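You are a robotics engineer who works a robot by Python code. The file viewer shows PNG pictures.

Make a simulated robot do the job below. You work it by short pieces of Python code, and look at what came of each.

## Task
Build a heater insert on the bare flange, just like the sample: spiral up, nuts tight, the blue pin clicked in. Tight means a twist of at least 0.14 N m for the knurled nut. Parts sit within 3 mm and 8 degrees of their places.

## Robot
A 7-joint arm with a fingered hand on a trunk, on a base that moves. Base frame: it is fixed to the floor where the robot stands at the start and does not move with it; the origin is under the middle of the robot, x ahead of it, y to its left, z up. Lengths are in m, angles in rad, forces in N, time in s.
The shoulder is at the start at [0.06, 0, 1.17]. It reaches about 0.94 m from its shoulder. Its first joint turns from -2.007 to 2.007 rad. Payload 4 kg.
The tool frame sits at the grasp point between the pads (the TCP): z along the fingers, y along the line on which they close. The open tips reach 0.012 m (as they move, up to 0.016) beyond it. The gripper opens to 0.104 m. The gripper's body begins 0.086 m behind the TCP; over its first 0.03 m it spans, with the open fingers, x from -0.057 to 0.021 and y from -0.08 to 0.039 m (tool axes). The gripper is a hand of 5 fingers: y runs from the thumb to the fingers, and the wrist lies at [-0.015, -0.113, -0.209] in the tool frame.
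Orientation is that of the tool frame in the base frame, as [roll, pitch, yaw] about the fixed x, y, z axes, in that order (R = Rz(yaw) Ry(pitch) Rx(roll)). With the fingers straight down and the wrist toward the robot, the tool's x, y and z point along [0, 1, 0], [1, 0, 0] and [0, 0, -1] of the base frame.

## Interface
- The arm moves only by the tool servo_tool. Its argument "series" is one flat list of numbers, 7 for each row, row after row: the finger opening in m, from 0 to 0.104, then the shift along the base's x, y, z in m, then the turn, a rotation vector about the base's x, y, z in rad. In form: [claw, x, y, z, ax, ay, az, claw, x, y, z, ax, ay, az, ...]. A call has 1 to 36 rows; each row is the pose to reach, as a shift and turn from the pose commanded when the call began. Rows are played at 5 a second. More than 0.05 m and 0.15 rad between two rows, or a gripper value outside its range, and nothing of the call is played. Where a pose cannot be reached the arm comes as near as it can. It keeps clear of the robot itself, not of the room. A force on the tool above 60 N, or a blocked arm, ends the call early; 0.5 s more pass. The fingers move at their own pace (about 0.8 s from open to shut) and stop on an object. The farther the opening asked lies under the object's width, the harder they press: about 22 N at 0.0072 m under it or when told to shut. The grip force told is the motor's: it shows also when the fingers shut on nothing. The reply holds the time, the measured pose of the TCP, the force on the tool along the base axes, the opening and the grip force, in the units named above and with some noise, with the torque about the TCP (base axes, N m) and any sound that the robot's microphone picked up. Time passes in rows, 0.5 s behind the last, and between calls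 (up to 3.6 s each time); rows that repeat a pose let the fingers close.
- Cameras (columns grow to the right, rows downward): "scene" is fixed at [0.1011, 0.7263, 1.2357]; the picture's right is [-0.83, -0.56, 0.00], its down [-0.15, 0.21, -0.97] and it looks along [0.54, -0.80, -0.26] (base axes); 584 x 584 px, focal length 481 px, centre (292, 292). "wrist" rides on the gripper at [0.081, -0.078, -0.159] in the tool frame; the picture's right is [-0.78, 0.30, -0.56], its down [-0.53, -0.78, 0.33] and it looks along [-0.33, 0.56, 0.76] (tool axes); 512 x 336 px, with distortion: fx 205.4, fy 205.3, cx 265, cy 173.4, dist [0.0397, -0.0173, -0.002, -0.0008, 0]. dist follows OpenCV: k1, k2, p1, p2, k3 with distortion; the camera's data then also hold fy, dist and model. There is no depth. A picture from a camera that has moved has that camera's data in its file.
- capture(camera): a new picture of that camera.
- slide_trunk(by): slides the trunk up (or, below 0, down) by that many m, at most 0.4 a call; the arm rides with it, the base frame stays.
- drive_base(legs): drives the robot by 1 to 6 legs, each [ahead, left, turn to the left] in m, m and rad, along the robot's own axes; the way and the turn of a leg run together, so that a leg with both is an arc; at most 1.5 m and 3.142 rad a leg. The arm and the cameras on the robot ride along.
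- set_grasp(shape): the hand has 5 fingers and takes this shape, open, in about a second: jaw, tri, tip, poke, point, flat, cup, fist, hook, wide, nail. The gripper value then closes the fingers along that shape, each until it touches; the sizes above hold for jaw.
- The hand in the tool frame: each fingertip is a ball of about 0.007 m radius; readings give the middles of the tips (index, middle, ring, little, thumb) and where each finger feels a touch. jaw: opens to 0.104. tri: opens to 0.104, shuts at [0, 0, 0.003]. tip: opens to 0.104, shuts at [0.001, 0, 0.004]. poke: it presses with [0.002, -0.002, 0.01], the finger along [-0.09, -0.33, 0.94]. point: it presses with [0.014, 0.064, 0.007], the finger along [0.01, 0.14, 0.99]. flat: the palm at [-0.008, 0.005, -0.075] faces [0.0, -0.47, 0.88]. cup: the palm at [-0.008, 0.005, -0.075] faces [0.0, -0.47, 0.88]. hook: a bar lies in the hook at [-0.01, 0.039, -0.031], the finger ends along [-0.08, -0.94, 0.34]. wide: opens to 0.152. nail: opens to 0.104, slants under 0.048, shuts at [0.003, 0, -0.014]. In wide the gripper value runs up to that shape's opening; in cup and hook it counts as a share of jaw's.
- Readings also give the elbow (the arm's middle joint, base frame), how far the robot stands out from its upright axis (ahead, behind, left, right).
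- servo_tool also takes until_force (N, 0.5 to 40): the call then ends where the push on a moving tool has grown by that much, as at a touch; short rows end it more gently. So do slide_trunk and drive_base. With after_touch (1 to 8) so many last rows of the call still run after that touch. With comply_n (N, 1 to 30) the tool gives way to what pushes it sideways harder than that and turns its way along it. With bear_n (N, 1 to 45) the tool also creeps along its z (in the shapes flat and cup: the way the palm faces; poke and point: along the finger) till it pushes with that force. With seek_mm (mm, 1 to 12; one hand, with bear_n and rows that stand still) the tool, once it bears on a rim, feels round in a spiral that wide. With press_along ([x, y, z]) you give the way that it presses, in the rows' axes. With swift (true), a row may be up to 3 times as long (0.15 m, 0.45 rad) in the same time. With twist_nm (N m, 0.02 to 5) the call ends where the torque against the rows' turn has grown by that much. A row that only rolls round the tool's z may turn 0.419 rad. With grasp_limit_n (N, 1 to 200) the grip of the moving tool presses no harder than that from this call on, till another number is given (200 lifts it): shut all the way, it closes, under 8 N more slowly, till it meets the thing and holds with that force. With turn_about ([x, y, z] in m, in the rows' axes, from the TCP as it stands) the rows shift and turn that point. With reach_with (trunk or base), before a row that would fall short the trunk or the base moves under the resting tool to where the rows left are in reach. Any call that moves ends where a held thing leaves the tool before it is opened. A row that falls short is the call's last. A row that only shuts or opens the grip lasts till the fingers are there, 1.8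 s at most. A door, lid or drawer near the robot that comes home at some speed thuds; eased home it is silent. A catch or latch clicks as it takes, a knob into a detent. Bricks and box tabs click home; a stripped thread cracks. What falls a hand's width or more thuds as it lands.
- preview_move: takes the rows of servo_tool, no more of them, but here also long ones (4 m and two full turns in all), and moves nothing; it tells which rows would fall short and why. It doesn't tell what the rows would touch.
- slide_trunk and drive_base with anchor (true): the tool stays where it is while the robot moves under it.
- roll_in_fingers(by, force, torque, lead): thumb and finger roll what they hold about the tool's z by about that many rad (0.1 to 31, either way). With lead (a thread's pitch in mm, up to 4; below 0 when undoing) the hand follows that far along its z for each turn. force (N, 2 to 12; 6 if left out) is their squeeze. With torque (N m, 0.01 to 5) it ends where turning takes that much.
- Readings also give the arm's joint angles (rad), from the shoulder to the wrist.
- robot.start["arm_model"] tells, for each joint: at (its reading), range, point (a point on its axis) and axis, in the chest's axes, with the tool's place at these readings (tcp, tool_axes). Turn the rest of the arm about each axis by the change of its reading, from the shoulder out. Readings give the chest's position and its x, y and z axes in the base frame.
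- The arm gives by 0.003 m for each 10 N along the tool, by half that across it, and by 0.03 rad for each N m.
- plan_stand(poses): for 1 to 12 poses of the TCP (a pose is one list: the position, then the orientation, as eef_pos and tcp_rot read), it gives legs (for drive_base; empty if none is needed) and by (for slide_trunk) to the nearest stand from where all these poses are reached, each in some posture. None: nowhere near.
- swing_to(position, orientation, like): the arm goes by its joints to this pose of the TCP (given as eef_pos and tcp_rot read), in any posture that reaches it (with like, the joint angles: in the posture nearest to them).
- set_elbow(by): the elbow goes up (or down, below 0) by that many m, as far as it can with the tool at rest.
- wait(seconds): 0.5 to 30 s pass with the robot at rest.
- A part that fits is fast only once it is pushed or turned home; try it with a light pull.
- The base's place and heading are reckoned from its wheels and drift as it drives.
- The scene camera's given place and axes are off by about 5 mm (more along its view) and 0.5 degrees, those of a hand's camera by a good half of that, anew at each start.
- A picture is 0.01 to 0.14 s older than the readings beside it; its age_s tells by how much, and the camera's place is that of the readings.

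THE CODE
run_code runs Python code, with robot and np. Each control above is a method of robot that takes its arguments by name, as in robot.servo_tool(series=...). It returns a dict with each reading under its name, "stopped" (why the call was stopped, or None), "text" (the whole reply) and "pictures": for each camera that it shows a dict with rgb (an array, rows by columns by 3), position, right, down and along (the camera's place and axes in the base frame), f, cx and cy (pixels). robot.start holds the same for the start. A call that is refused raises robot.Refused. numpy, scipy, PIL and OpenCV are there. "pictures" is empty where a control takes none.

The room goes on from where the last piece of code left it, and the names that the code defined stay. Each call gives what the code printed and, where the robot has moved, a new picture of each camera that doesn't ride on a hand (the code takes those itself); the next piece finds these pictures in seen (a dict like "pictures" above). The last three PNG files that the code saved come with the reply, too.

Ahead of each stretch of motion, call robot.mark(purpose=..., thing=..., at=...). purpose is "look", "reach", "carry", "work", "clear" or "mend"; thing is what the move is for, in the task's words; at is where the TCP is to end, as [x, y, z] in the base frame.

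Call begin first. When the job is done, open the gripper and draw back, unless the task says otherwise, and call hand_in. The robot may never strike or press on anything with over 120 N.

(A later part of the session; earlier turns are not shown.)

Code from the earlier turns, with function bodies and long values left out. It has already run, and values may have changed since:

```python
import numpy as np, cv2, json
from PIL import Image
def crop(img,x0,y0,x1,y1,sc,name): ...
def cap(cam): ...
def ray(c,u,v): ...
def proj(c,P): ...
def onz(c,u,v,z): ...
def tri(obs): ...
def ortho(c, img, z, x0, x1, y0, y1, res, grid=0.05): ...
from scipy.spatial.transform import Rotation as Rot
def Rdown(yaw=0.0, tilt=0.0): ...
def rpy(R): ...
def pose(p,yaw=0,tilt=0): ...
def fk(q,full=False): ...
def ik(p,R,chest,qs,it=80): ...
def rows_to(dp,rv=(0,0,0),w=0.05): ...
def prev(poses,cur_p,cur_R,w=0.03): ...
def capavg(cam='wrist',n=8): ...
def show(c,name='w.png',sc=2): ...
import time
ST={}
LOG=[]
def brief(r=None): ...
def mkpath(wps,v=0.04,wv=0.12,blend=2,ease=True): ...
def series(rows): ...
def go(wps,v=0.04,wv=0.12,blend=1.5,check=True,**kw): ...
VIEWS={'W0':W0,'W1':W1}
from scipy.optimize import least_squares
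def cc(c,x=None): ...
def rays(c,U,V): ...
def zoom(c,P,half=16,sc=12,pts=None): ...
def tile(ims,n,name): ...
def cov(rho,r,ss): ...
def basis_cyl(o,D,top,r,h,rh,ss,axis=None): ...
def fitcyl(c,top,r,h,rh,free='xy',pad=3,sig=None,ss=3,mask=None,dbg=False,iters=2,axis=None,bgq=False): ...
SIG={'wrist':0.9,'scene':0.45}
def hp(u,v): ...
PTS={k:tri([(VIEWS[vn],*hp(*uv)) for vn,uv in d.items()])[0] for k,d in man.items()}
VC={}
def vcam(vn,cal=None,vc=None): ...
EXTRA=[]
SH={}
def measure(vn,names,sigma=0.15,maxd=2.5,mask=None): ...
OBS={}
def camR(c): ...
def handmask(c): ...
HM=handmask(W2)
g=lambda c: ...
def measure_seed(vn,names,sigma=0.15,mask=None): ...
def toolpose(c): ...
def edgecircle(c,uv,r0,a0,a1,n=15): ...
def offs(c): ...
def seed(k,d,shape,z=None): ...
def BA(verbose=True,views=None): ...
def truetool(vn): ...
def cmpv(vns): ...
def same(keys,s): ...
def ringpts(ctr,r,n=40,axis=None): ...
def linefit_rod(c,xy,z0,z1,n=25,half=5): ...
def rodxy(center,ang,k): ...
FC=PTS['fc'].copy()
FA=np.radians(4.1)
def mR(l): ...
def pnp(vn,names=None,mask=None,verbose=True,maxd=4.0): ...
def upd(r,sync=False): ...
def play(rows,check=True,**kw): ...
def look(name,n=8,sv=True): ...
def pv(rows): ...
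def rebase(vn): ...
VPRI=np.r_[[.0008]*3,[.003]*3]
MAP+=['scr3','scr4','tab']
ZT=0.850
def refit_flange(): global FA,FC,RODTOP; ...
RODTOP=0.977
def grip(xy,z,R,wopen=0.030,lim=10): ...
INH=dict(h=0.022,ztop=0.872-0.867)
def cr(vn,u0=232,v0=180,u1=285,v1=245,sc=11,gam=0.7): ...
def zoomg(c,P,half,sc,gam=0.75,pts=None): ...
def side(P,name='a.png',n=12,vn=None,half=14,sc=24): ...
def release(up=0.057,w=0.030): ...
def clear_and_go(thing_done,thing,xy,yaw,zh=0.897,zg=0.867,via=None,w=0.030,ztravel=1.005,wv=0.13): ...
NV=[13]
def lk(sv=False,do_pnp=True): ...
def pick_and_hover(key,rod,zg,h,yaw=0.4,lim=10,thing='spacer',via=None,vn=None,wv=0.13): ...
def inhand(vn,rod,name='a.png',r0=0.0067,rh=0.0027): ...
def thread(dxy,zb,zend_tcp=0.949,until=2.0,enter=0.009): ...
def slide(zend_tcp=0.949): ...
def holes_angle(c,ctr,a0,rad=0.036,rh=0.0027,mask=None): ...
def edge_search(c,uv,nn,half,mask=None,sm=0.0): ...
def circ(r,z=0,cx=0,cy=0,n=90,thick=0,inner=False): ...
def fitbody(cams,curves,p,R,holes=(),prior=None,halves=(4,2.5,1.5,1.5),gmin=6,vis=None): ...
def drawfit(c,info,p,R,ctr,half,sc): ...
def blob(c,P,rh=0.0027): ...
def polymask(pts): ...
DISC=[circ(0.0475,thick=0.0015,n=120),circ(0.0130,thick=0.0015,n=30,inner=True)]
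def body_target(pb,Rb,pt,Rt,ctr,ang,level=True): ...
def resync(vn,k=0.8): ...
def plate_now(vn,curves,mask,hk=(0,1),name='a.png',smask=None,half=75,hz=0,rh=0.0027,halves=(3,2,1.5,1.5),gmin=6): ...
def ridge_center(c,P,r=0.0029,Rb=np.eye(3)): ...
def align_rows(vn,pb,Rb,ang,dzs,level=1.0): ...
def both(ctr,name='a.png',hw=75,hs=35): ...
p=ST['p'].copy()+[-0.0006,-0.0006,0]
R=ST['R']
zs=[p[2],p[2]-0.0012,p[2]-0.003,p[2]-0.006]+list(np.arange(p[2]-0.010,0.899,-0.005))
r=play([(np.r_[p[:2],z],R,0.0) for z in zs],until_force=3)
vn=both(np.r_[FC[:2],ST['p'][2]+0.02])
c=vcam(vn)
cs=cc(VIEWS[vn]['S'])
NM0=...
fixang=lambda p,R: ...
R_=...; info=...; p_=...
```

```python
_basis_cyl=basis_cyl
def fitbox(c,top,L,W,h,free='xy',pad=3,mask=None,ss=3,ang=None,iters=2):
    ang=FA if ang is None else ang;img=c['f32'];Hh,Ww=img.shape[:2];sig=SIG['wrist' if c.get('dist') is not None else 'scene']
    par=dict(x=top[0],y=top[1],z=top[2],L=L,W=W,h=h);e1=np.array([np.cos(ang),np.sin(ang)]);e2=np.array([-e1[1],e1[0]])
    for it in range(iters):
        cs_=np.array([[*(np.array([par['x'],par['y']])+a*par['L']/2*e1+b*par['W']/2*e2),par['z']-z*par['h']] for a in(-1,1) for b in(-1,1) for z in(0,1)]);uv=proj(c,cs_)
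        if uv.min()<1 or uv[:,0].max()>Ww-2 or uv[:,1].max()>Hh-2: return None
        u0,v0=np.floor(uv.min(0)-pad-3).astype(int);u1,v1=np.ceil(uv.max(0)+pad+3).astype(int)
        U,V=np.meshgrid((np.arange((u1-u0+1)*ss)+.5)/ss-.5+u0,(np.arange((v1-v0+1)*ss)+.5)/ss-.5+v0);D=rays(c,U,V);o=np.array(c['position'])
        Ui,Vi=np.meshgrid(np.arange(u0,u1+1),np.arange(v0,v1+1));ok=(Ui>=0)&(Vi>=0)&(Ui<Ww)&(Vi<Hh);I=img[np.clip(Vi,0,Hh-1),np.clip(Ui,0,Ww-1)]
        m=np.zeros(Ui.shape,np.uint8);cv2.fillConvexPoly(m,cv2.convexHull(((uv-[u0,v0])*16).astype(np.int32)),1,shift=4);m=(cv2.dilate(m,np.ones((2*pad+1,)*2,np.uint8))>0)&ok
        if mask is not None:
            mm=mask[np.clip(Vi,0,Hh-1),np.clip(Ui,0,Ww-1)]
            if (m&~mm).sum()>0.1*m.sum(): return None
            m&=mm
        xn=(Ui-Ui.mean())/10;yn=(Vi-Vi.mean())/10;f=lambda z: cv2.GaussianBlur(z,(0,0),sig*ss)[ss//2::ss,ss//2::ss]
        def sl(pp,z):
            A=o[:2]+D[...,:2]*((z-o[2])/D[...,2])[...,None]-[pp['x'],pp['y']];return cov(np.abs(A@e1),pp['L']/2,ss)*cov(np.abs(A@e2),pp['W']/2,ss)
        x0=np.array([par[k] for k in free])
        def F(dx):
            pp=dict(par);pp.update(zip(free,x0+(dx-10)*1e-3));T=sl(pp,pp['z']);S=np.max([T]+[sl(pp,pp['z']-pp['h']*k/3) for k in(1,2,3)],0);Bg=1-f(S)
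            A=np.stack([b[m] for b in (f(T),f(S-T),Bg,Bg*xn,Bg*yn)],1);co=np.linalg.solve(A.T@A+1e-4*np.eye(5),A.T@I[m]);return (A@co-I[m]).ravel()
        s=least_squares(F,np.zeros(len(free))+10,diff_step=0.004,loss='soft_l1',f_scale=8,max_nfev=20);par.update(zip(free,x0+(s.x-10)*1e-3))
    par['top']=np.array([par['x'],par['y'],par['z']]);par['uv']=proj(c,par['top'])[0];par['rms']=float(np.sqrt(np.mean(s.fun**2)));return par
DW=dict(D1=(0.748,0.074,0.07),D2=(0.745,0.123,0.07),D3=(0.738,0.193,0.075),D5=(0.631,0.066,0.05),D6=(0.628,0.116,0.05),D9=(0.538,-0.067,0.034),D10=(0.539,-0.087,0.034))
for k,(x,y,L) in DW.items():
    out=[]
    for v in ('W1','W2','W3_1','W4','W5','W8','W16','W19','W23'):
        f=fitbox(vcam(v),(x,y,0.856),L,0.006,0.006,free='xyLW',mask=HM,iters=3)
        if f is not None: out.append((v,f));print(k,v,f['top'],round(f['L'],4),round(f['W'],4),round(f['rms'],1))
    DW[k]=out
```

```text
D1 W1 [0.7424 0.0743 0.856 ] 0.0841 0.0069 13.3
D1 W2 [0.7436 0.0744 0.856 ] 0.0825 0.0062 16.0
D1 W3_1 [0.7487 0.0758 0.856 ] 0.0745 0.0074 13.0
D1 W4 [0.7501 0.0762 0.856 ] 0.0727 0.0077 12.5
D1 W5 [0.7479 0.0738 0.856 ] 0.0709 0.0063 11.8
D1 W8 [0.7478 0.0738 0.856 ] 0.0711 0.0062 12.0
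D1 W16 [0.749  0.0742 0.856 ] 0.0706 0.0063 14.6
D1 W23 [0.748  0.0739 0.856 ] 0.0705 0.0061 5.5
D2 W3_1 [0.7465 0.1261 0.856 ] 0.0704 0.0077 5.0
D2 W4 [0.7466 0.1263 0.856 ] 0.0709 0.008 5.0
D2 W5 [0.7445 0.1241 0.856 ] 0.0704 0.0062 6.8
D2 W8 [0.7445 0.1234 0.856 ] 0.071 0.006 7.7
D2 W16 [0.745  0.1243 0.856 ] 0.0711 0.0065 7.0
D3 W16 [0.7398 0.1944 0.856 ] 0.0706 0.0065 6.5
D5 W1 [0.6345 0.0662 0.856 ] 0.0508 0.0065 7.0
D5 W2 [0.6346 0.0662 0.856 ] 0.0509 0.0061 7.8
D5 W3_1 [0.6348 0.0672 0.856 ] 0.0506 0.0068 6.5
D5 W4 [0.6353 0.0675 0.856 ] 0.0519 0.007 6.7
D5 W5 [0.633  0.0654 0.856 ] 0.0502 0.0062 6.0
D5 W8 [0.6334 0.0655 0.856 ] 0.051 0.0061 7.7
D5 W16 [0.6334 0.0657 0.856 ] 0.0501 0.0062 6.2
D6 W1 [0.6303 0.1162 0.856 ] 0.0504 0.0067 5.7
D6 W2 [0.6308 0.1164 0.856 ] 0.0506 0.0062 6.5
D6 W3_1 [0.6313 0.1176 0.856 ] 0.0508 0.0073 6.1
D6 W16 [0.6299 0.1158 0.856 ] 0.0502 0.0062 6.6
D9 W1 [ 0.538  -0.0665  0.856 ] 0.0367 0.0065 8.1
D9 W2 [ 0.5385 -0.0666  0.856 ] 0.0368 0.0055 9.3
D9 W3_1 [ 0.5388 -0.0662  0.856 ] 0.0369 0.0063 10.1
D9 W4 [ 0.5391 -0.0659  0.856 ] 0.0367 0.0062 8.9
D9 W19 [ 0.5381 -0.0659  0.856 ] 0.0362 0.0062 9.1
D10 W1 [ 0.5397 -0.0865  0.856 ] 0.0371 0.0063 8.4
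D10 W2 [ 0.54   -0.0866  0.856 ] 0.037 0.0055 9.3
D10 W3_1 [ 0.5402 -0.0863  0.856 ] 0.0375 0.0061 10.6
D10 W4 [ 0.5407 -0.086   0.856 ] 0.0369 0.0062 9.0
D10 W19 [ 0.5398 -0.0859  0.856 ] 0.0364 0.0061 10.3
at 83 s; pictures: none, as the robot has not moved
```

```python
BOX={}
for k,out in DW.items():
    out=[(v,f) for v,f in out if not(k=='D1' and v in('W1','W2','W3_1','W4'))]
    PTS[k]=np.mean([f['top'] for v,f in out],0);BOX[k]=({'D1':.07,'D2':.07,'D3':.07,'D5':.05,'D6':.05,'D9':.036,'D10':.036}[k],0.006,0.007)
    for v,f in out: OBS[(k,v)]=(f['uv'],0.2)
# drop views taken in contact or with a stale command
for key in list(OBS):
    if key[1] in ('W9','W10','W11','W12','W13'): del OBS[key]
EXTRA.append(same(list(BOX),.0003))
t0=time.time();BA();print(time.time()-t0)
refit_flange()
print({k:PTS[k] for k in ('D1','D2','D3','D5','D9','fc','pinkD','pinkC','steel','gold','heater','nut1','wc','pin')})
STACK=0.900
def pnp(vn,names=None,mask=None,verbose=True,maxd=3.5,rods=None):
    c=VIEWS[vn];mask=HM if mask is None else mask;prior=np.zeros(6);VC[vn]=prior.copy()
    names=[k for k in (names or MAP+list(BOX))]
    for rep in range(2):
        c_=vcam(vn);obs=[]
        for k in names:
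            d=(PTS[k]-c_['position']);uv0=proj(c_,PTS[k])[0]
            if d@c_['along']<0.45*np.linalg.norm(d) or not(5<uv0[0]<507 and 5<uv0[1]<331) or not mask[int(uv0[1]),int(uv0[0])]: continue
            try: f=fitbox(c_,PTS[k],*BOX[k],mask=mask,iters=1 if rep else 2) if k in BOX else fitcyl(c_,PTS[k],*SH[k],pad=2 if SH[k][1]==0 and SH[k][2]==0 else 3,mask=mask,iters=1 if rep else 2)
            except Exception: f=None
            if f is not None and np.linalg.norm(f['uv']-uv0)<(maxd if rep==0 else 1.0): obs.append((k,f['uv'],0.1+0.008*f['rms']))
        if len(obs)<2: print('few features',len(obs)); return obs
        P=np.array([PTS[o[0]] for o in obs]);U=np.array([o[1] for o in obs]);s_=np.array([o[2] for o in obs])[:,None]
        RL=[]
        if rep and rods:
            for k in rods:
                xy=rodxy(FC,FA,k);z0,z1=max(STACK+0.022,0.925),0.950;Pm=np.r_[xy,(z0+z1)/2];uv=proj(c_,[Pm-[0,0,.003],Pm+[0,0,.003]])
                if z1-z0<0.005 or not mask[int(np.clip(uv[1,1],0,335)),int(np.clip(uv[1,0],0,511))]: continue
                o=linefit_rod(c_,xy,z0,z1,n=11,half=4.5);d=uv[1]-uv[0];d/=np.linalg.norm(d);nn=np.array([-d[1],d[0]])
                if np.std(o)<0.3: RL.append((Pm,uv.mean(0)+np.median(o)*nn,nn))
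        def F(x):
            cv_=vcam(vn,None,{vn:x});return np.r_[((proj(cv_,P)-U)/s_).ravel(),[(proj(cv_,Pm)[0]-u)@nn/0.2 for Pm,u,nn in RL],(x-prior)/VPRI]
        s=least_squares(F,VC[vn],x_scale=1e-3,loss='cauchy',f_scale=2);VC[vn]=s.x
    n=np.linalg.norm(proj(vcam(vn),P)-U,axis=1)
    for o,x in zip(obs,n):
        if x<0.5: OBS[(o[0],vn)]=(o[1],max(0.15,o[2]))
    p,R=truetool(vn)
    if verbose: print(vn,'n',len(obs),'med %.2f'%np.median(n),'bad',[o[0] for o,x in zip(obs,n) if x>0.5],'rods',[round(float((proj(vcam(vn),Pm)[0]-u)@nn),2) for Pm,u,nn in RL],'true',p,'-read',((p-c['tp'])*1e3).round(1),'-cmd',((p-c['cp'])*1e3).round(1),(Rot.from_matrix(R@c['cR'].T).as_rotvec()*1e3).round(1))
    return obs
pnp('W16',rods='BLR');pnp('W26',rods='BLR');pnp('W24');pnp('W23')
```

```text
wrist [ 1.908   0.8337  6.6249 -2.4421  0.1892  2.1748] +- [0.527  0.5061 1.0472 1.3107 1.238  1.4845]
scene [1.2834 4.9822 4.6399 0.825  5.6698 0.9024]
S0 22 med 0.14 [('green2', 1.29)] [0. 0. 0. 0. 0. 0.]
W0 18 med 0.09 [] [ 0.1 -1.1  0.2  0.1 -0.5 -0. ]
W1 23 med 0.09 [('scr2', 0.63)] [ 0.   0.1  0.7 -0.2  0.9  0.1]
W2 22 med 0.09 [] [ 0.  -0.   0.1 -0.2  0.  -0.4]
W3_1 23 med 0.11 [] [ 0.6 -0.4  0.  -0.1 -0.3 -0.9]
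W5 18 med 0.10 [] [ 0.  -0.4 -0.3  1.7  0.3  1.8]
W4 16 med 0.11 [('scr1', 0.61)] [-0.4  0.2 -0.1  0.6 -1.  -1.4]
W6 7 med 0.11 [] [ 0.5  0.5  0.2  2.  -0.2  1. ]
W7 6 med 0.19 [] [-0.1  0.   0.3  0.8  0.2  0.6]
W8 11 med 0.10 [] [-0.3  0.1 -0.6  1.5  0.4  0.1]
W16 16 med 0.11 [] [ 0.1  0.1  0.6  0.  -0.6 -0.5]
W19 8 med 0.14 [] [-0.1  0.5 -0.6 -0.5 -1.1 -0.7]
W23 8 med 0.05 [] [ 0.1  0.  -1.4  0.7  0.1  0.3]
W24 6 med 0.04 [] [ 0.1 -0.3 -0.  -1.  -0.3 -0.3]
W26 7 med 0.09 [] [-0.5 -0.1  0.8 -1.   1.3 -0.3]
5.07914400100708
flange [ 0.7073 -0.0544] 4.251093634146521 res [-0.06  0.02  0.12 -0.03 -0.06  0.07  0.02 -0.34  0.05  0.09  0.07  0.07  0.   -0.05  0.01] fc [ 0.707  -0.0543  0.876 ]
{'D1': array([0.7479, 0.0737, 0.8575]), 'D2': array([0.7443, 0.1235, 0.8576]), 'D3': array([0.7398, 0.1944, 0.856 ]), 'D5': array([0.6334, 0.0653, 0.8575]), 'D9': array([ 0.5378, -0.067 ,  0.8575]), 'fc': array([ 0.707 , -0.0543,  0.876 ]), 'pinkD': array([0.7016, 0.0719, 0.864 ]), 'pinkC': array([ 0.9776, -0.046 ,  0.8641]), 'steel': array([ 0.5279, -0.2996,  0.8525]), 'gold': array([0.8807, 0.1276, 0.8517]), 'heater': array([ 0.9033, -0.0529,  0.8576]), 'nut1': array([0.6837, 0.129 , 0.8632]), 'wc': array([ 0.4858, -0.0003,  0.8558]), 'pin': array([ 0.5852, -0.1735,  0.9525])}
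W16 n 17 med 0.10 bad [] rods [0.02, -0.04, -0.2] true [ 0.6912 -0.0868  1.0023] -read [ 0.8  0.1 -0.1] -cmd [-0.2 -0.1  1.3] [-1.2 -4.  -2.1]
W26 n 8 med 0.08 bad [] rods [-0.04] true [ 0.7347 -0.0682  0.95  ] -read [-0.7  0.   0.8] -cmd [-0.5 -0.2  0.8] [-4.8  3.1  1.6]
W24 n 7 med 0.05 bad [] rods [] true [ 0.7349 -0.0689  0.9662] -read [ 0.3 -0.9 -0.1] -cmd [-0.4 -0.8  0.1] [-5.5  1.3  1.4]
W23 n 8 med 0.07 bad [] rods [] true [ 0.7351 -0.0684  0.9764] -read [-0.  -0.4 -0.2] -cmd [-0.1  0.3 -2.6] [0.8 0.6 1. ]
at 83 s; pictures: none, as the robot has not moved
```

```python
resync('W26')
p=ST['p'].copy();R=ST['R'];pc=PTS['pinkC']
robot.mark(purpose='clear',thing='steel disc',at=[float(p[0]),float(p[1]),1.01])
go([(np.r_[p[:2],1.0],R,0.02,0.025),((0.76,-0.04,1.015),Rdown(-0.2),0.05)],blend=1)
robot.mark(purpose='reach',thing='pink spacer',at=[float(pc[0]),float(pc[1]),0.8625])
upd(robot.set_grasp(shape='tip'));ST['w']=0.104
go([((0.83,-0.025,1.0),Rdown(0),0.03),((0.955,-0.035,0.935),Rdown(0),0.028),((pc[0]-0.001,pc[1]+0.001,0.905),Rdown(0),0.028,0.015),((pc[0],pc[1],0.888),Rdown(0),0.028,0.012),((pc[0],pc[1],0.888),None,None)])
print(ST['r']['stands out'],ST['r']['robot x, y, heading'])
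vn=lk(True)
f=fitcyl(vcam(vn),PTS['pinkC'],*SH['pinkC'],mask=HM);pt,Rt=truetool(vn);print(f['top'],f['rms'],Rt.T@(f['top']-pt))
```

```text
t 84.5 p [0.7601, -0.0404, 1.0145] yaw -0.203 z [-0.0004 -0.005  -1.    ] F [-0.2, 0.1, 0.1] T [-0.01, 0.03, -0.02] w 0.05 g 0.1 stop None ["joints allow a turn about the tool's z of: [2.443, -2.793]"]
   read-cmd [ 0.1 -0.4 -0.5] q [-0.41, 0.677, -0.646, 1.733, 1.0, 0.304, -0.681] chest z 1.1697
t 88.5 p [0.9779, -0.0461, 0.8891] yaw 0.000 z [-0.0036 -0.002  -1.    ] F [0.4, -0.4, -0.5] T [0.01, -0.02, 0.01] w 0.0278 g 0.1 stop None ["joints allow a turn about the tool's z of: [0.873, -0.349]"]
   read-cmd [ 0.3 -0.1  1.1] q [-0.07, 1.449, -0.623, 0.555, 0.923, 0.632, -0.426] chest z 1.1706
[0.889, 0.276, 0.276, 0.276] [0.1359, -0.0012, 0.004]
W27 n 3 med 0.25 bad [] rods [] true [ 0.9775 -0.0462  0.8888] -read [-0.4 -0.1 -0.3] -cmd [-0.1 -0.2  0.8] [-3.8  3.1  1.5]
[ 0.9776 -0.046   0.8641] 4.138517981833975 [0.0002 0.0002 0.0247]
at 89 s; pictures: scene, w.png
```

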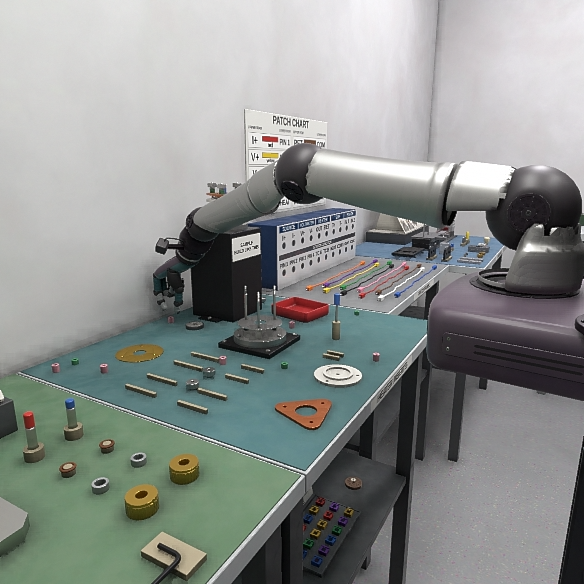

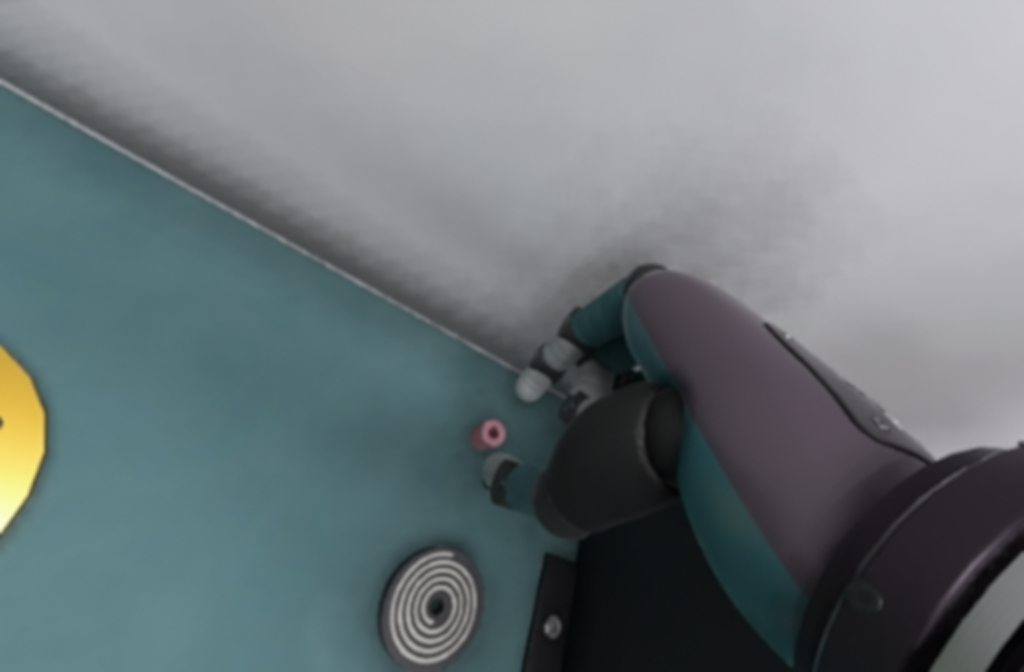

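```python
def grip(xy,z,R,wopen=0.028,lim=10):
    t=np.r_[xy,z];rows=mkpath([(t+[0,0,0.016],R,wopen,0.02),(t,R,wopen,0.012)],blend=1)+[(t,R,0.0)]
    return play(rows,grasp_limit_n=lim)
def lk(sv=False,do_pnp=True,rods=None):
    NV[0]+=1;vn='W%d'%NV[0];look(vn,sv=sv);rebase(vn)
    if do_pnp: pnp(vn,rods=rods)
    return vn
def pick_and_hover(key,rod,zg,h,yaw=0.4,lim=10,thing='spacer',via=None,vn=None,wv=0.13):
    vn=vn or 'W%d'%NV[0]
    f=fitcyl(vcam(vn),PTS[key],*SH[key],mask=HM);pt,Rt=truetool(vn)
    assert np.linalg.norm(f['top']-PTS[key])<0.004
    resync(vn,0.6)
    xy=0.7*f['top'][:2]+0.3*PTS[key][:2]+0.0003*ST['R'][:2,0]
    grip(xy,zg,ST['R'],lim=lim);MAP.remove(key)
    assert ST['r']['gripper_width']>0.003 and ST['r']['grasp_force']>0.5*lim
    INH.update(h=h,ztop=ZT+h-zg,key=key,vg=lk(do_pnp=False))
    rl=rodxy(FC,FA,rod);zh=RODTOP+0.008+(zg-ZT)
    robot.mark(purpose='carry',thing=thing,at=[float(rl[0]),float(rl[1]),0.949])
    p=ST['p'].copy();u=rl-p[:2];L=np.linalg.norm(u);u/=L;Rn=Rdown(yaw)
    wps=[(p+[0,0,0.025],None,None,0.02)]+(via or [(np.r_[rl-u*min(L,max(0.13,0.55*L)),zh+0.014],Rn,None)])+[(np.r_[rl-0.01*u,zh+0.010],Rn,None),(np.r_[rl,zh],Rn,None,0.012),(np.r_[rl,zh],Rn,None)]
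    go(wps,wv=wv);return lk(rods='BLR')
vn=pick_and_hover('pinkC','B',0.8625,0.014,thing='pink spacer',via=[((0.90,-0.03,0.96),Rdown(0),None),((0.82,-0.035,1.01),Rdown(0.15),None)])
dxy,zb=inhand(vn,'B')
```

```text
t 91.3 p [0.9781, -0.0472, 0.8631] yaw 0.000 z [-0.0016 -0.002  -1.    ] F [1.3, -0.4, 1.4] T [-0.01, 0.0, 0.0] w 0.0074 g 10.0 stop None ['touch: [[0.0023, 0.0072, 0.0052], -, -, -, [-0.0003, -0.0048, 0.0032]]', "joints allow a turn about the tool's z of: [0.698, -0.349]"]
   read-cmd [ 0.5 -1.5  0.6] q [-0.059, 1.497, -0.607, 0.527, 0.922, 0.602, -0.426] chest z 1.1706
t 94.2 p [0.7436, -0.0511, 0.9978] yaw 0.400 z [-0.0009  0.0007 -1.    ] F [0.8, -0.1, -0.2] T [-0.02, -0.01, -0.02] w 0.0074 g 10.1 stop None ['touch: [[0.0022, 0.0064, 0.0037], -, -, -, [0.0016, -0.0053, 0.003]]', "joints allow a turn about the tool's z of: [3.665, -2.618]"]
   read-cmd [0.5 0.6 0.3] q [0.058, 0.653, -0.244, 1.698, 1.178, 0.546, -1.58] chest z 1.1696
W29 n 15 med 0.08 bad ['nut1'] rods [0.14] true [ 0.7436 -0.0521  0.9978] -read [-0. -1. -0.] -cmd [ 0.5 -0.4  0.3] [-0.1 -0.4 -2.3]
in hand (tool mm) [ 1.4  0.7 -2.8] nominal z -1.5 tips mid [1.  0.5 3.8] rms 15.7 to rod [-0.6 -1.1] underside 0.9866
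at 94 s; pictures: scene, a.png
```

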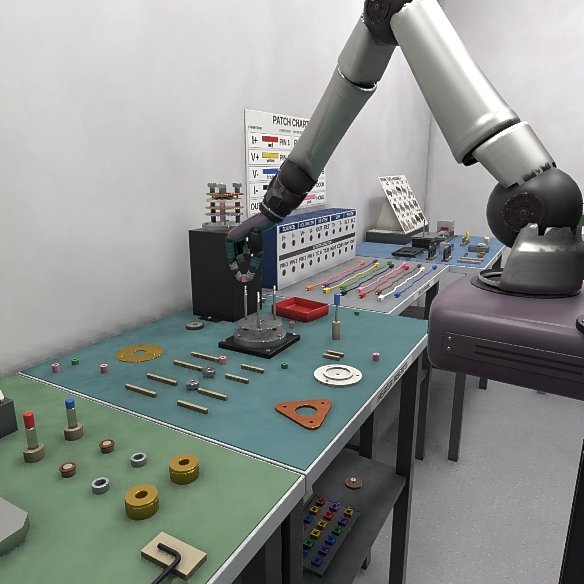

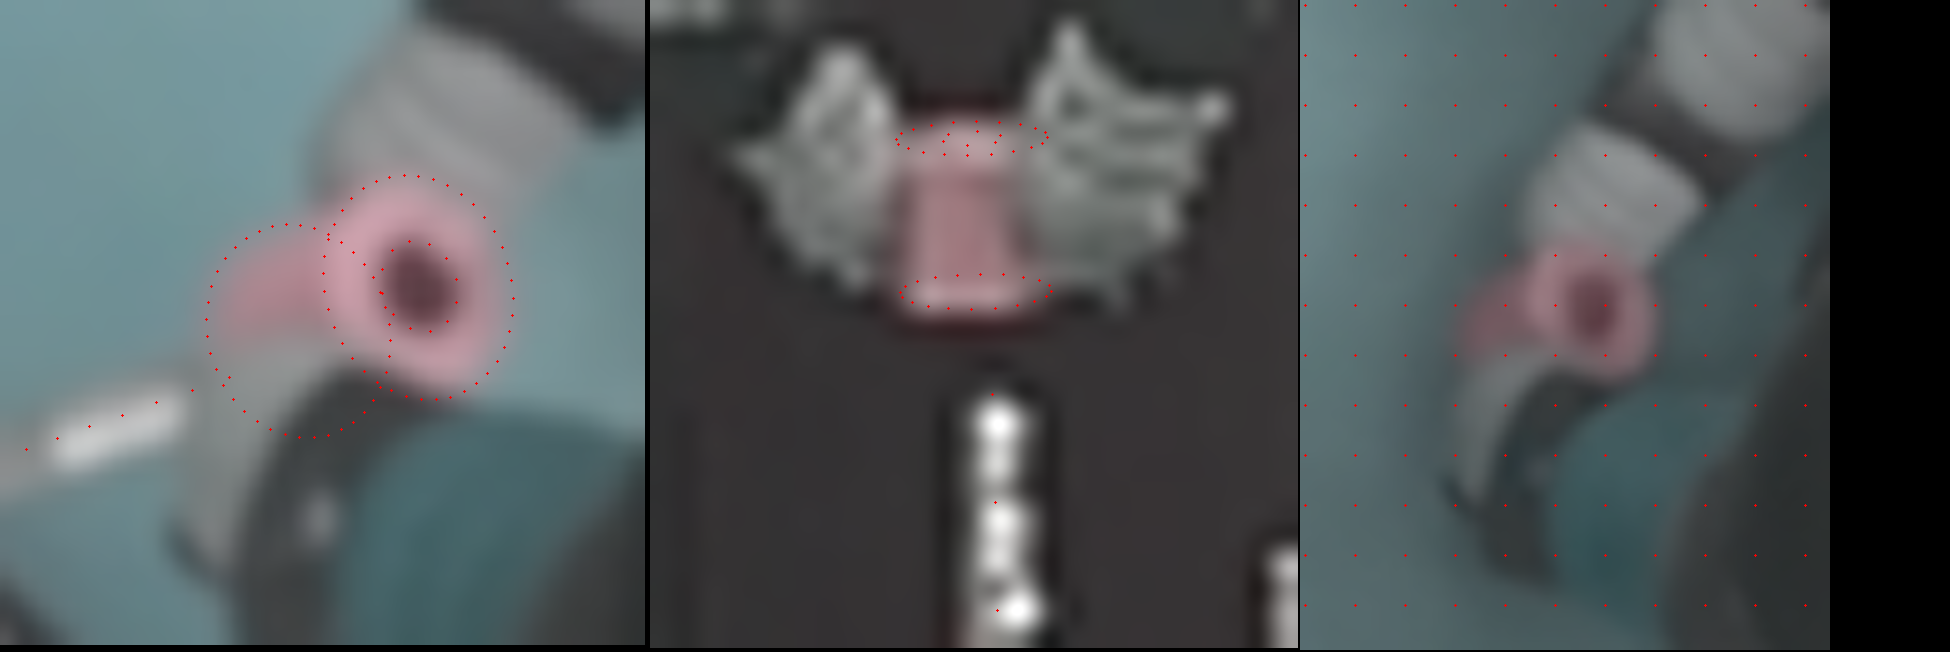

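```python
def thread(dxy,zb,zend=0.959,until=2.0):
    p=ST['p'].copy();R=ST['R'];d=np.r_[dxy,0.]
    h=zb-(RODTOP+0.0015);n=max(2,int(np.ceil(h/0.005)));z=list(np.linspace(0,-h,n+1)[1:])
    z+=list(z[-1]-0.00175*np.arange(1,5));rem=zb+z[-1]-zend;n=int(np.ceil(rem/0.004));z+=list(z[-1]-np.linspace(0,rem,n+1)[1:])
    r=play([(p+d+[0,0,zz],R,0) for zz in z],until_force=until)
    if r['stopped']: ST['p']=np.r_[(p+d)[:2],ST['mp'][2]];print('STOPPED, underside at %.4f'%(zb+ST['mp'][2]-p[2]))
    vn=lk(do_pnp=False);side(np.r_[ST['p'][:2],ST['p'][2]],vn=vn,half=24,sc=14)
    return not r['stopped']
ok=thread(dxy+0.0002*(ST['R'][:2,0]-ST['R'][:2,1]),zb)
```

```text
t 97.2 p [0.7425, -0.0526, 0.9695] yaw 0.398 z [-0.0017  0.0025 -1.    ] F [0.8, 0.8, -0.3] T [0.0, 0.02, -0.02] w 0.0081 g 9.7 stop None ['touch: [[0.0014, 0.007, 0.0042], -, -, -, [0.001, -0.0054, 0.0029]]', "joints allow a turn about the tool's z of: [3.665, -2.618]"]
   read-cmd [ 0.3  0.1 -0.4] q [0.103, 0.703, -0.188, 1.707, 1.253, 0.503, -1.682] chest z 1.1696
at 97 s; pictures: scene, a.png
```

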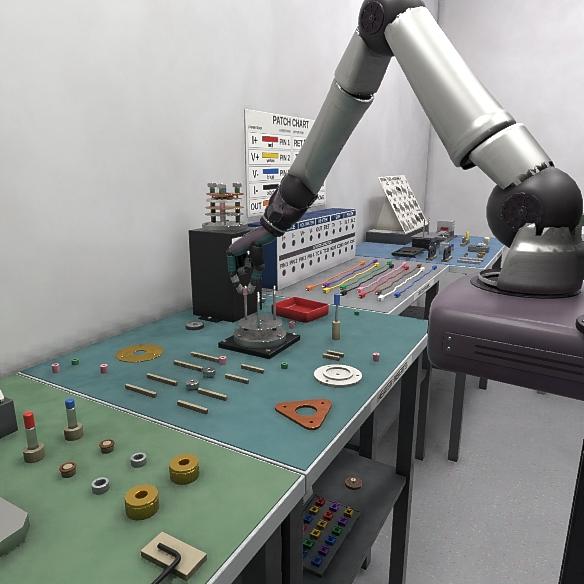

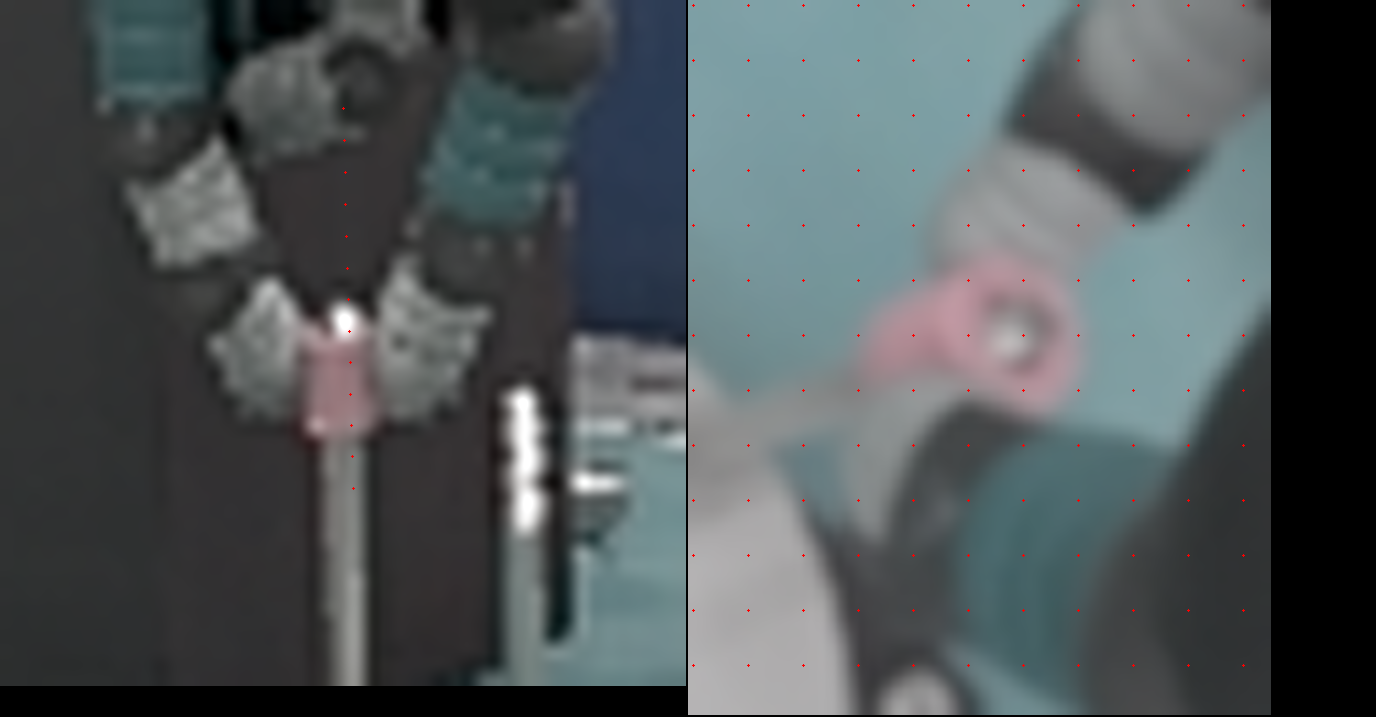

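```python
def clear_and_go(thing_done,thing,xy,yaw,zh=0.888,zg=0.8625,via=None,w=0.028,ztravel=1.002,wv=0.13):
    p=ST['p'].copy();R=ST['R'];Rn=Rdown(yaw);xy=np.array(xy[:2])
    robot.mark(purpose='clear',thing=thing_done,at=[float(p[0]),float(p[1]),ztravel])
    play([(p+[0,0,0.0005],R,0.026),(p+[0,0,0.004],R,w)])
    robot.mark(purpose='reach',thing=thing,at=[float(xy[0]),float(xy[1]),zg])
    u=xy-p[:2];L=np.linalg.norm(u);u/=L
    wps=[(np.r_[p[:2],ztravel+0.004],R,w,0.022)]
    wps+=via or [(np.r_[p[:2]+u*min(L,max(0.55*L,0.12)),ztravel],Rot.from_rotvec(0.75*Rot.from_matrix(Rn@R.T).as_rotvec()).as_matrix()@R,w)]
    wps+=[(np.r_[xy,zh+0.03],Rn,w),(np.r_[xy,zh],Rn,w,0.02),(np.r_[xy,zh],Rn,w)]
    return go(wps,wv=wv)
def check_hover(key):
    vn=lk(False);c=vcam(vn)
    f=fitcyl(c,PTS[key],*SH[key],mask=HM);pt,Rt=truetool(vn);print(key,f['top'],'map',PTS[key],'rms %.1f'%f['rms'],'tool',(Rt.T@(f['top']-pt)*1e3).round(1))
    S=capavg('scene',8);tile([cv2.resize(c['rgb'],None,fx=1.6,fy=1.6,interpolation=cv2.INTER_CUBIC),zoomg(cc(S),np.r_[FC[:2],0.93],38,7)],2,'a.png');return vn
clear_and_go('pink spacer','pink spacer',PTS['pinkA'],0.35)
vn=check_hover('pinkA')
```

```text
t 99.0 p [0.7416, -0.0526, 0.9738] yaw 0.398 z [-0.0017  0.0025 -1.    ] F [-0.1, -0.1, -0.2] T [0.01, 0.02, 0.03] w 0.0286 g 0.1 stop None ["joints allow a turn about the tool's z of: [3.665, -2.618]"]
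   read-cmd [-0.6  0.1 -0.1] q [0.096, 0.696, -0.194, 1.707, 1.243, 0.508, -1.667] chest z 1.1696
t 103.2 p [0.94, 0.274, 0.8867] yaw 0.352 z [-0.0031  0.001  -1.    ] F [-0.2, 0.3, 0.3] T [0.01, 0.01, 0.01] w 0.0286 g 0.1 stop None ["joints allow a turn about the tool's z of: [0.698, -0.349]"]
   read-cmd [ 1.4 -0.4 -1.3] q [-0.471, 1.482, -0.634, 0.475, 0.834, 0.646, -0.269] chest z 1.1688
few features 1
pinkA [0.9393 0.2749 0.8639] map [0.9386 0.2744 0.8639] rms 4.6 tool [ 0.7  0.1 23.5]
at 103 s; pictures: scene, a.png
```

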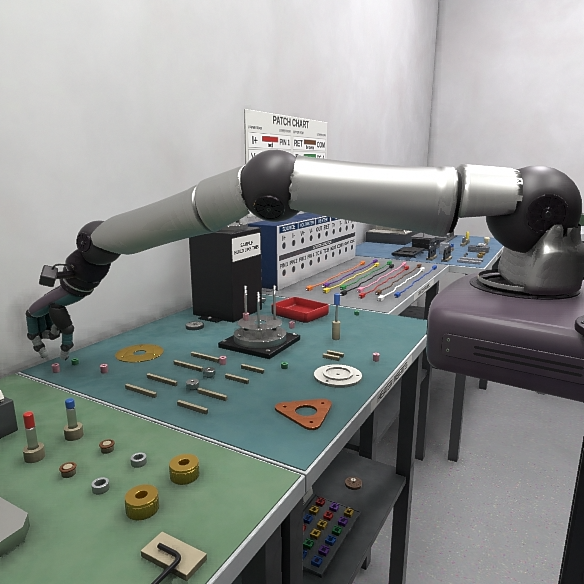

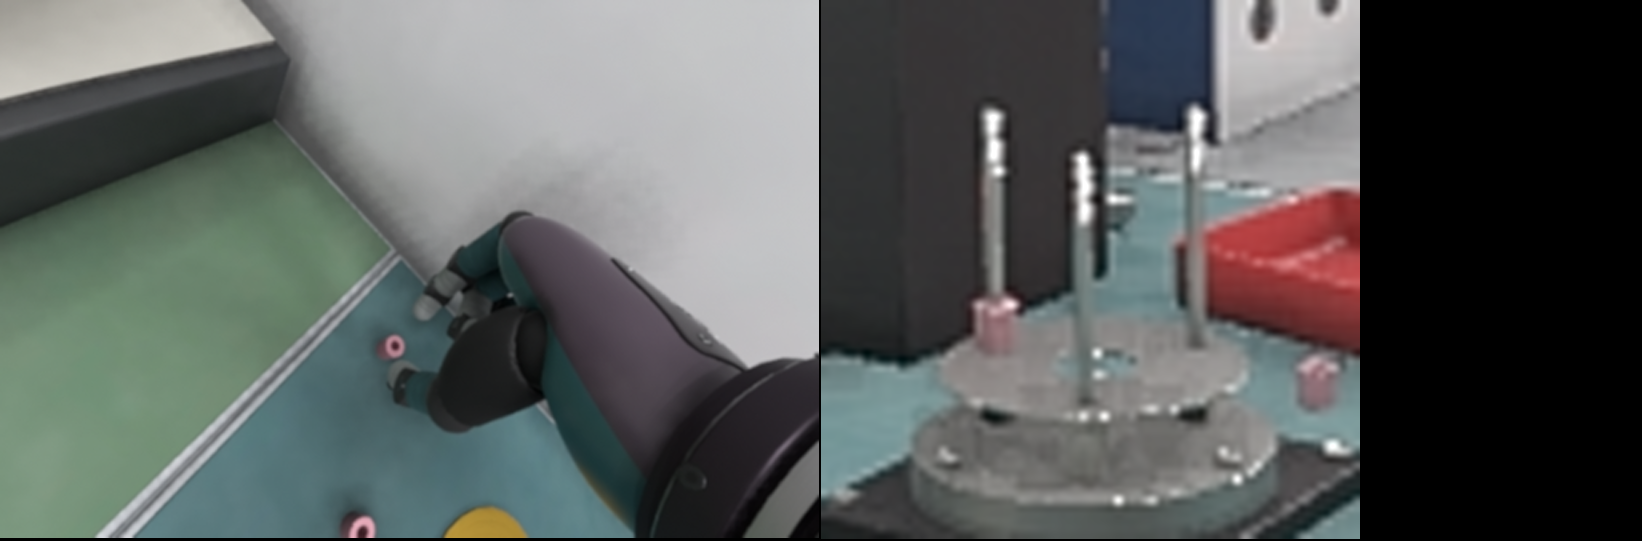

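```python
vn=pick_and_hover('pinkA','L',0.8625,0.014,thing='pink spacer')
dxy,zb=inhand(vn,'L')
```

```text
t 105.9 p [0.9402, 0.2755, 0.8631] yaw 0.352 z [-0.0031  0.001  -1.    ] F [-0.3, -0.3, 0.9] T [0.02, -0.01, -0.02] w 0.0092 g 9.9 stop None ['touch: [[0.0, 0.004, 0.0045], -, -, -, [0.001, -0.0085, 0.0026]]', "joints allow a turn about the tool's z of: [0.524, -0.349]"]
   read-cmd [1.2 0.5 0.6] q [-0.459, 1.536, -0.63, 0.431, 0.827, 0.627, -0.253] chest z 1.1688
t 110.0 p [0.6857, -0.0246, 0.9988] yaw 0.395 z [-0.0019 -0.0073 -1.    ] F [-0.5, 0.2, -0.1] T [0.01, -0.03, 0.02] w 0.0091 g 10.1 stop None ['touch: [[0.0013, 0.0037, 0.0045], -, -, -, [0.0016, -0.0081, 0.0036]]', "joints allow a turn about the tool's z of: [3.84, -3.142]"]
   read-cmd [-1.2 -0.   1.3] q [0.058, 0.52, -0.182, 1.92, 1.274, 0.445, -1.705] chest z 1.1688
W33 n 15 med 0.09 bad ['nut1'] rods [0.24, 0.06] true [ 0.6864 -0.0255  0.9982] -read [ 0.7 -0.9 -0.6] -cmd [-0.5 -0.9  0.7] [-5.2  2.6 -4.3]
in hand (tool mm) [ 0.2 -1.7 -1.6] nominal z -1.5 tips mid [ 1.3 -1.6  3.2] rms 14.4 to rod [2.1 1.4] underside 0.9857
at 110 s; pictures: scene, a.png
```

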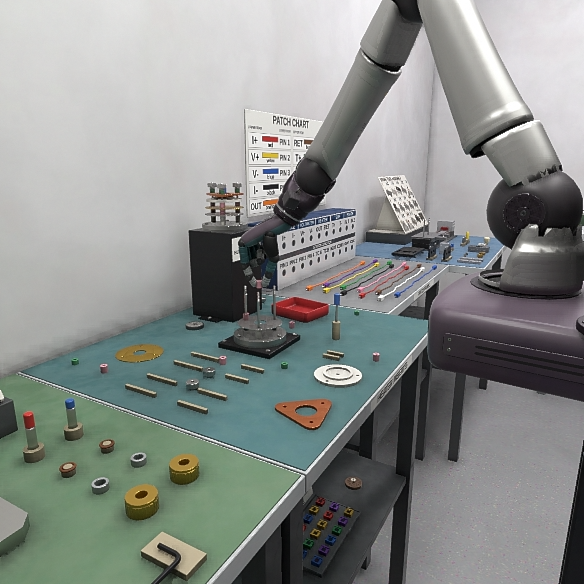

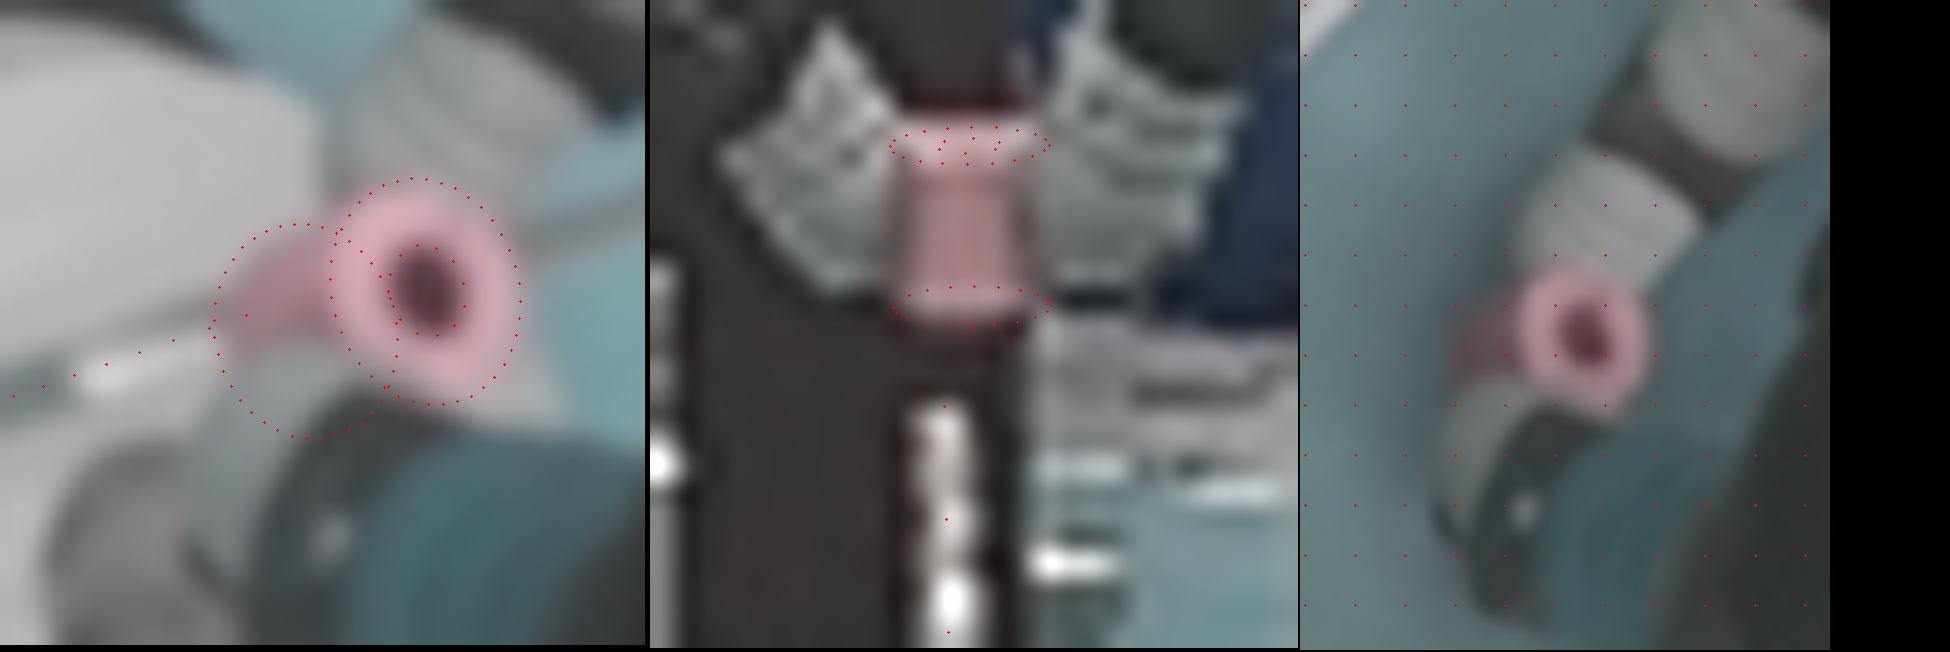

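```python
ok=thread(np.array([0.0019,0.0011]),zb)
```

```text
t 112.5 p [0.689, -0.0235, 0.9701] yaw 0.395 z [-0.0019 -0.0073 -1.    ] F [0.0, 0.0, 0.5] T [0.0, 0.0, -0.03] w 0.008 g 10.4 stop None ['touch: [[-0.0002, 0.005, 0.0038], -, -, -, [0.0009, -0.0064, 0.0033]]', "joints allow a turn about the tool's z of: [6.283, -3.142]"]
   read-cmd [ 0.2 -0.  -0.7] q [0.103, 0.581, -0.119, 1.922, 1.398, 0.403, -1.848] chest z 1.1688
at 112 s; pictures: scene, a.png
```

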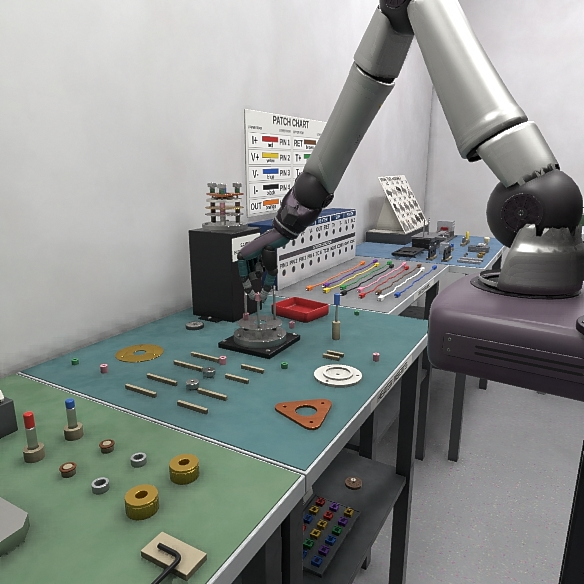

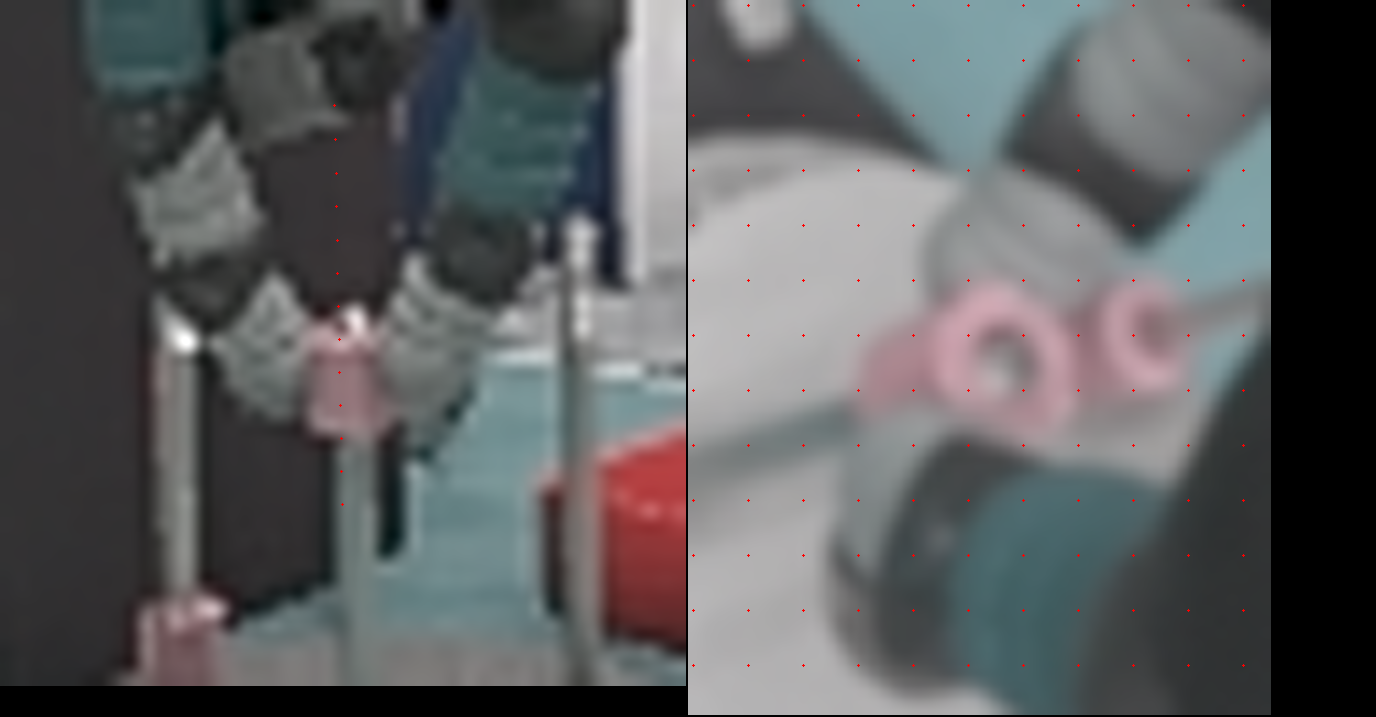

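```python
clear_and_go('pink spacer','pink spacer',PTS['pinkB'],0.35)
vn=check_hover('pinkB');import shutil;shutil.copy('a.png','b.png')
vn=pick_and_hover('pinkB','R',0.8625,0.014,thing='pink spacer')
dxy,zb=inhand(vn,'R')
```

```text
t 114.1 p [0.6892, -0.0246, 0.9744] yaw 0.397 z [-0.0036 -0.0059 -1.    ] F [-0.1, -0.1, 0.3] T [-0.01, 0.02, -0.02] w 0.0288 g 0.1 stop None ["joints allow a turn about the tool's z of: [6.283, -3.142]"]
   read-cmd [ 0.4 -1.1 -0.4] q [0.098, 0.572, -0.126, 1.92, 1.377, 0.408, -1.824] chest z 1.1688
t 117.1 p [0.8607, 0.2267, 0.8883] yaw 0.350 z [-0.0001  0.0021 -1.    ] F [-0.2, -0.1, -0.8] T [-0.02, 0.01, -0.02] w 0.0303 g 0.0 stop None ["joints allow a turn about the tool's z of: [1.571, -1.222]"]
   read-cmd [-0.   1.   0.3] q [-0.518, 1.169, -0.424, 1.129, 1.04, 0.365, -0.77] chest z 1.1682
W35 n 2 med 0.05 bad [] rods [] true [0.8608 0.2262 0.8889] -read [ 0.1 -0.5  0.6] -cmd [0.1 0.5 0.9] [ 2.5  0.  -1.5]
pinkB [0.8607 0.2257 0.8639] map [0.8607 0.2257 0.8639] rms 5.4 tool [-0.5 -0.3 24.9]
t 120.2 p [0.8606, 0.2269, 0.8633] yaw 0.350 z [-0.0001  0.0021 -1.    ] F [-0.5, 0.1, -0.7] T [-0.02, 0.01, 0.03] w 0.0005 g 0.0 stop stopped in row 4: the held thing left the tool; the commanded pose is now the measured one ["joints allow a turn about the tool's z of: [1.571, -1.222]", 'stopped in row 4: the held thing left the tool; the commanded pose is now the measured one']
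   read-cmd [0. 0. 0.] q [-0.496, 1.213, -0.377, 1.112, 1.052, 0.321, -0.803] chest z 1.1682
Traceback (most recent call last):
  File "code70", line 4, in <module>
    vn=pick_and_hover('pinkB','R',0.8625,0.014,thing='pink spacer')
  File "code65", line 16, in pick_and_hover
    assert ST['r']['gripper_width']>0.003 and ST['r']['grasp_force']>0.5*lim
           ^^^^^^^^^^^^^^^^^^^^^^^^^^^^^^^^^^^^^^^^^^^^^^^^^^^^^^^^^^^^^^^^^
AssertionError
at 120 s; pictures: scene, a.png, b.png
```

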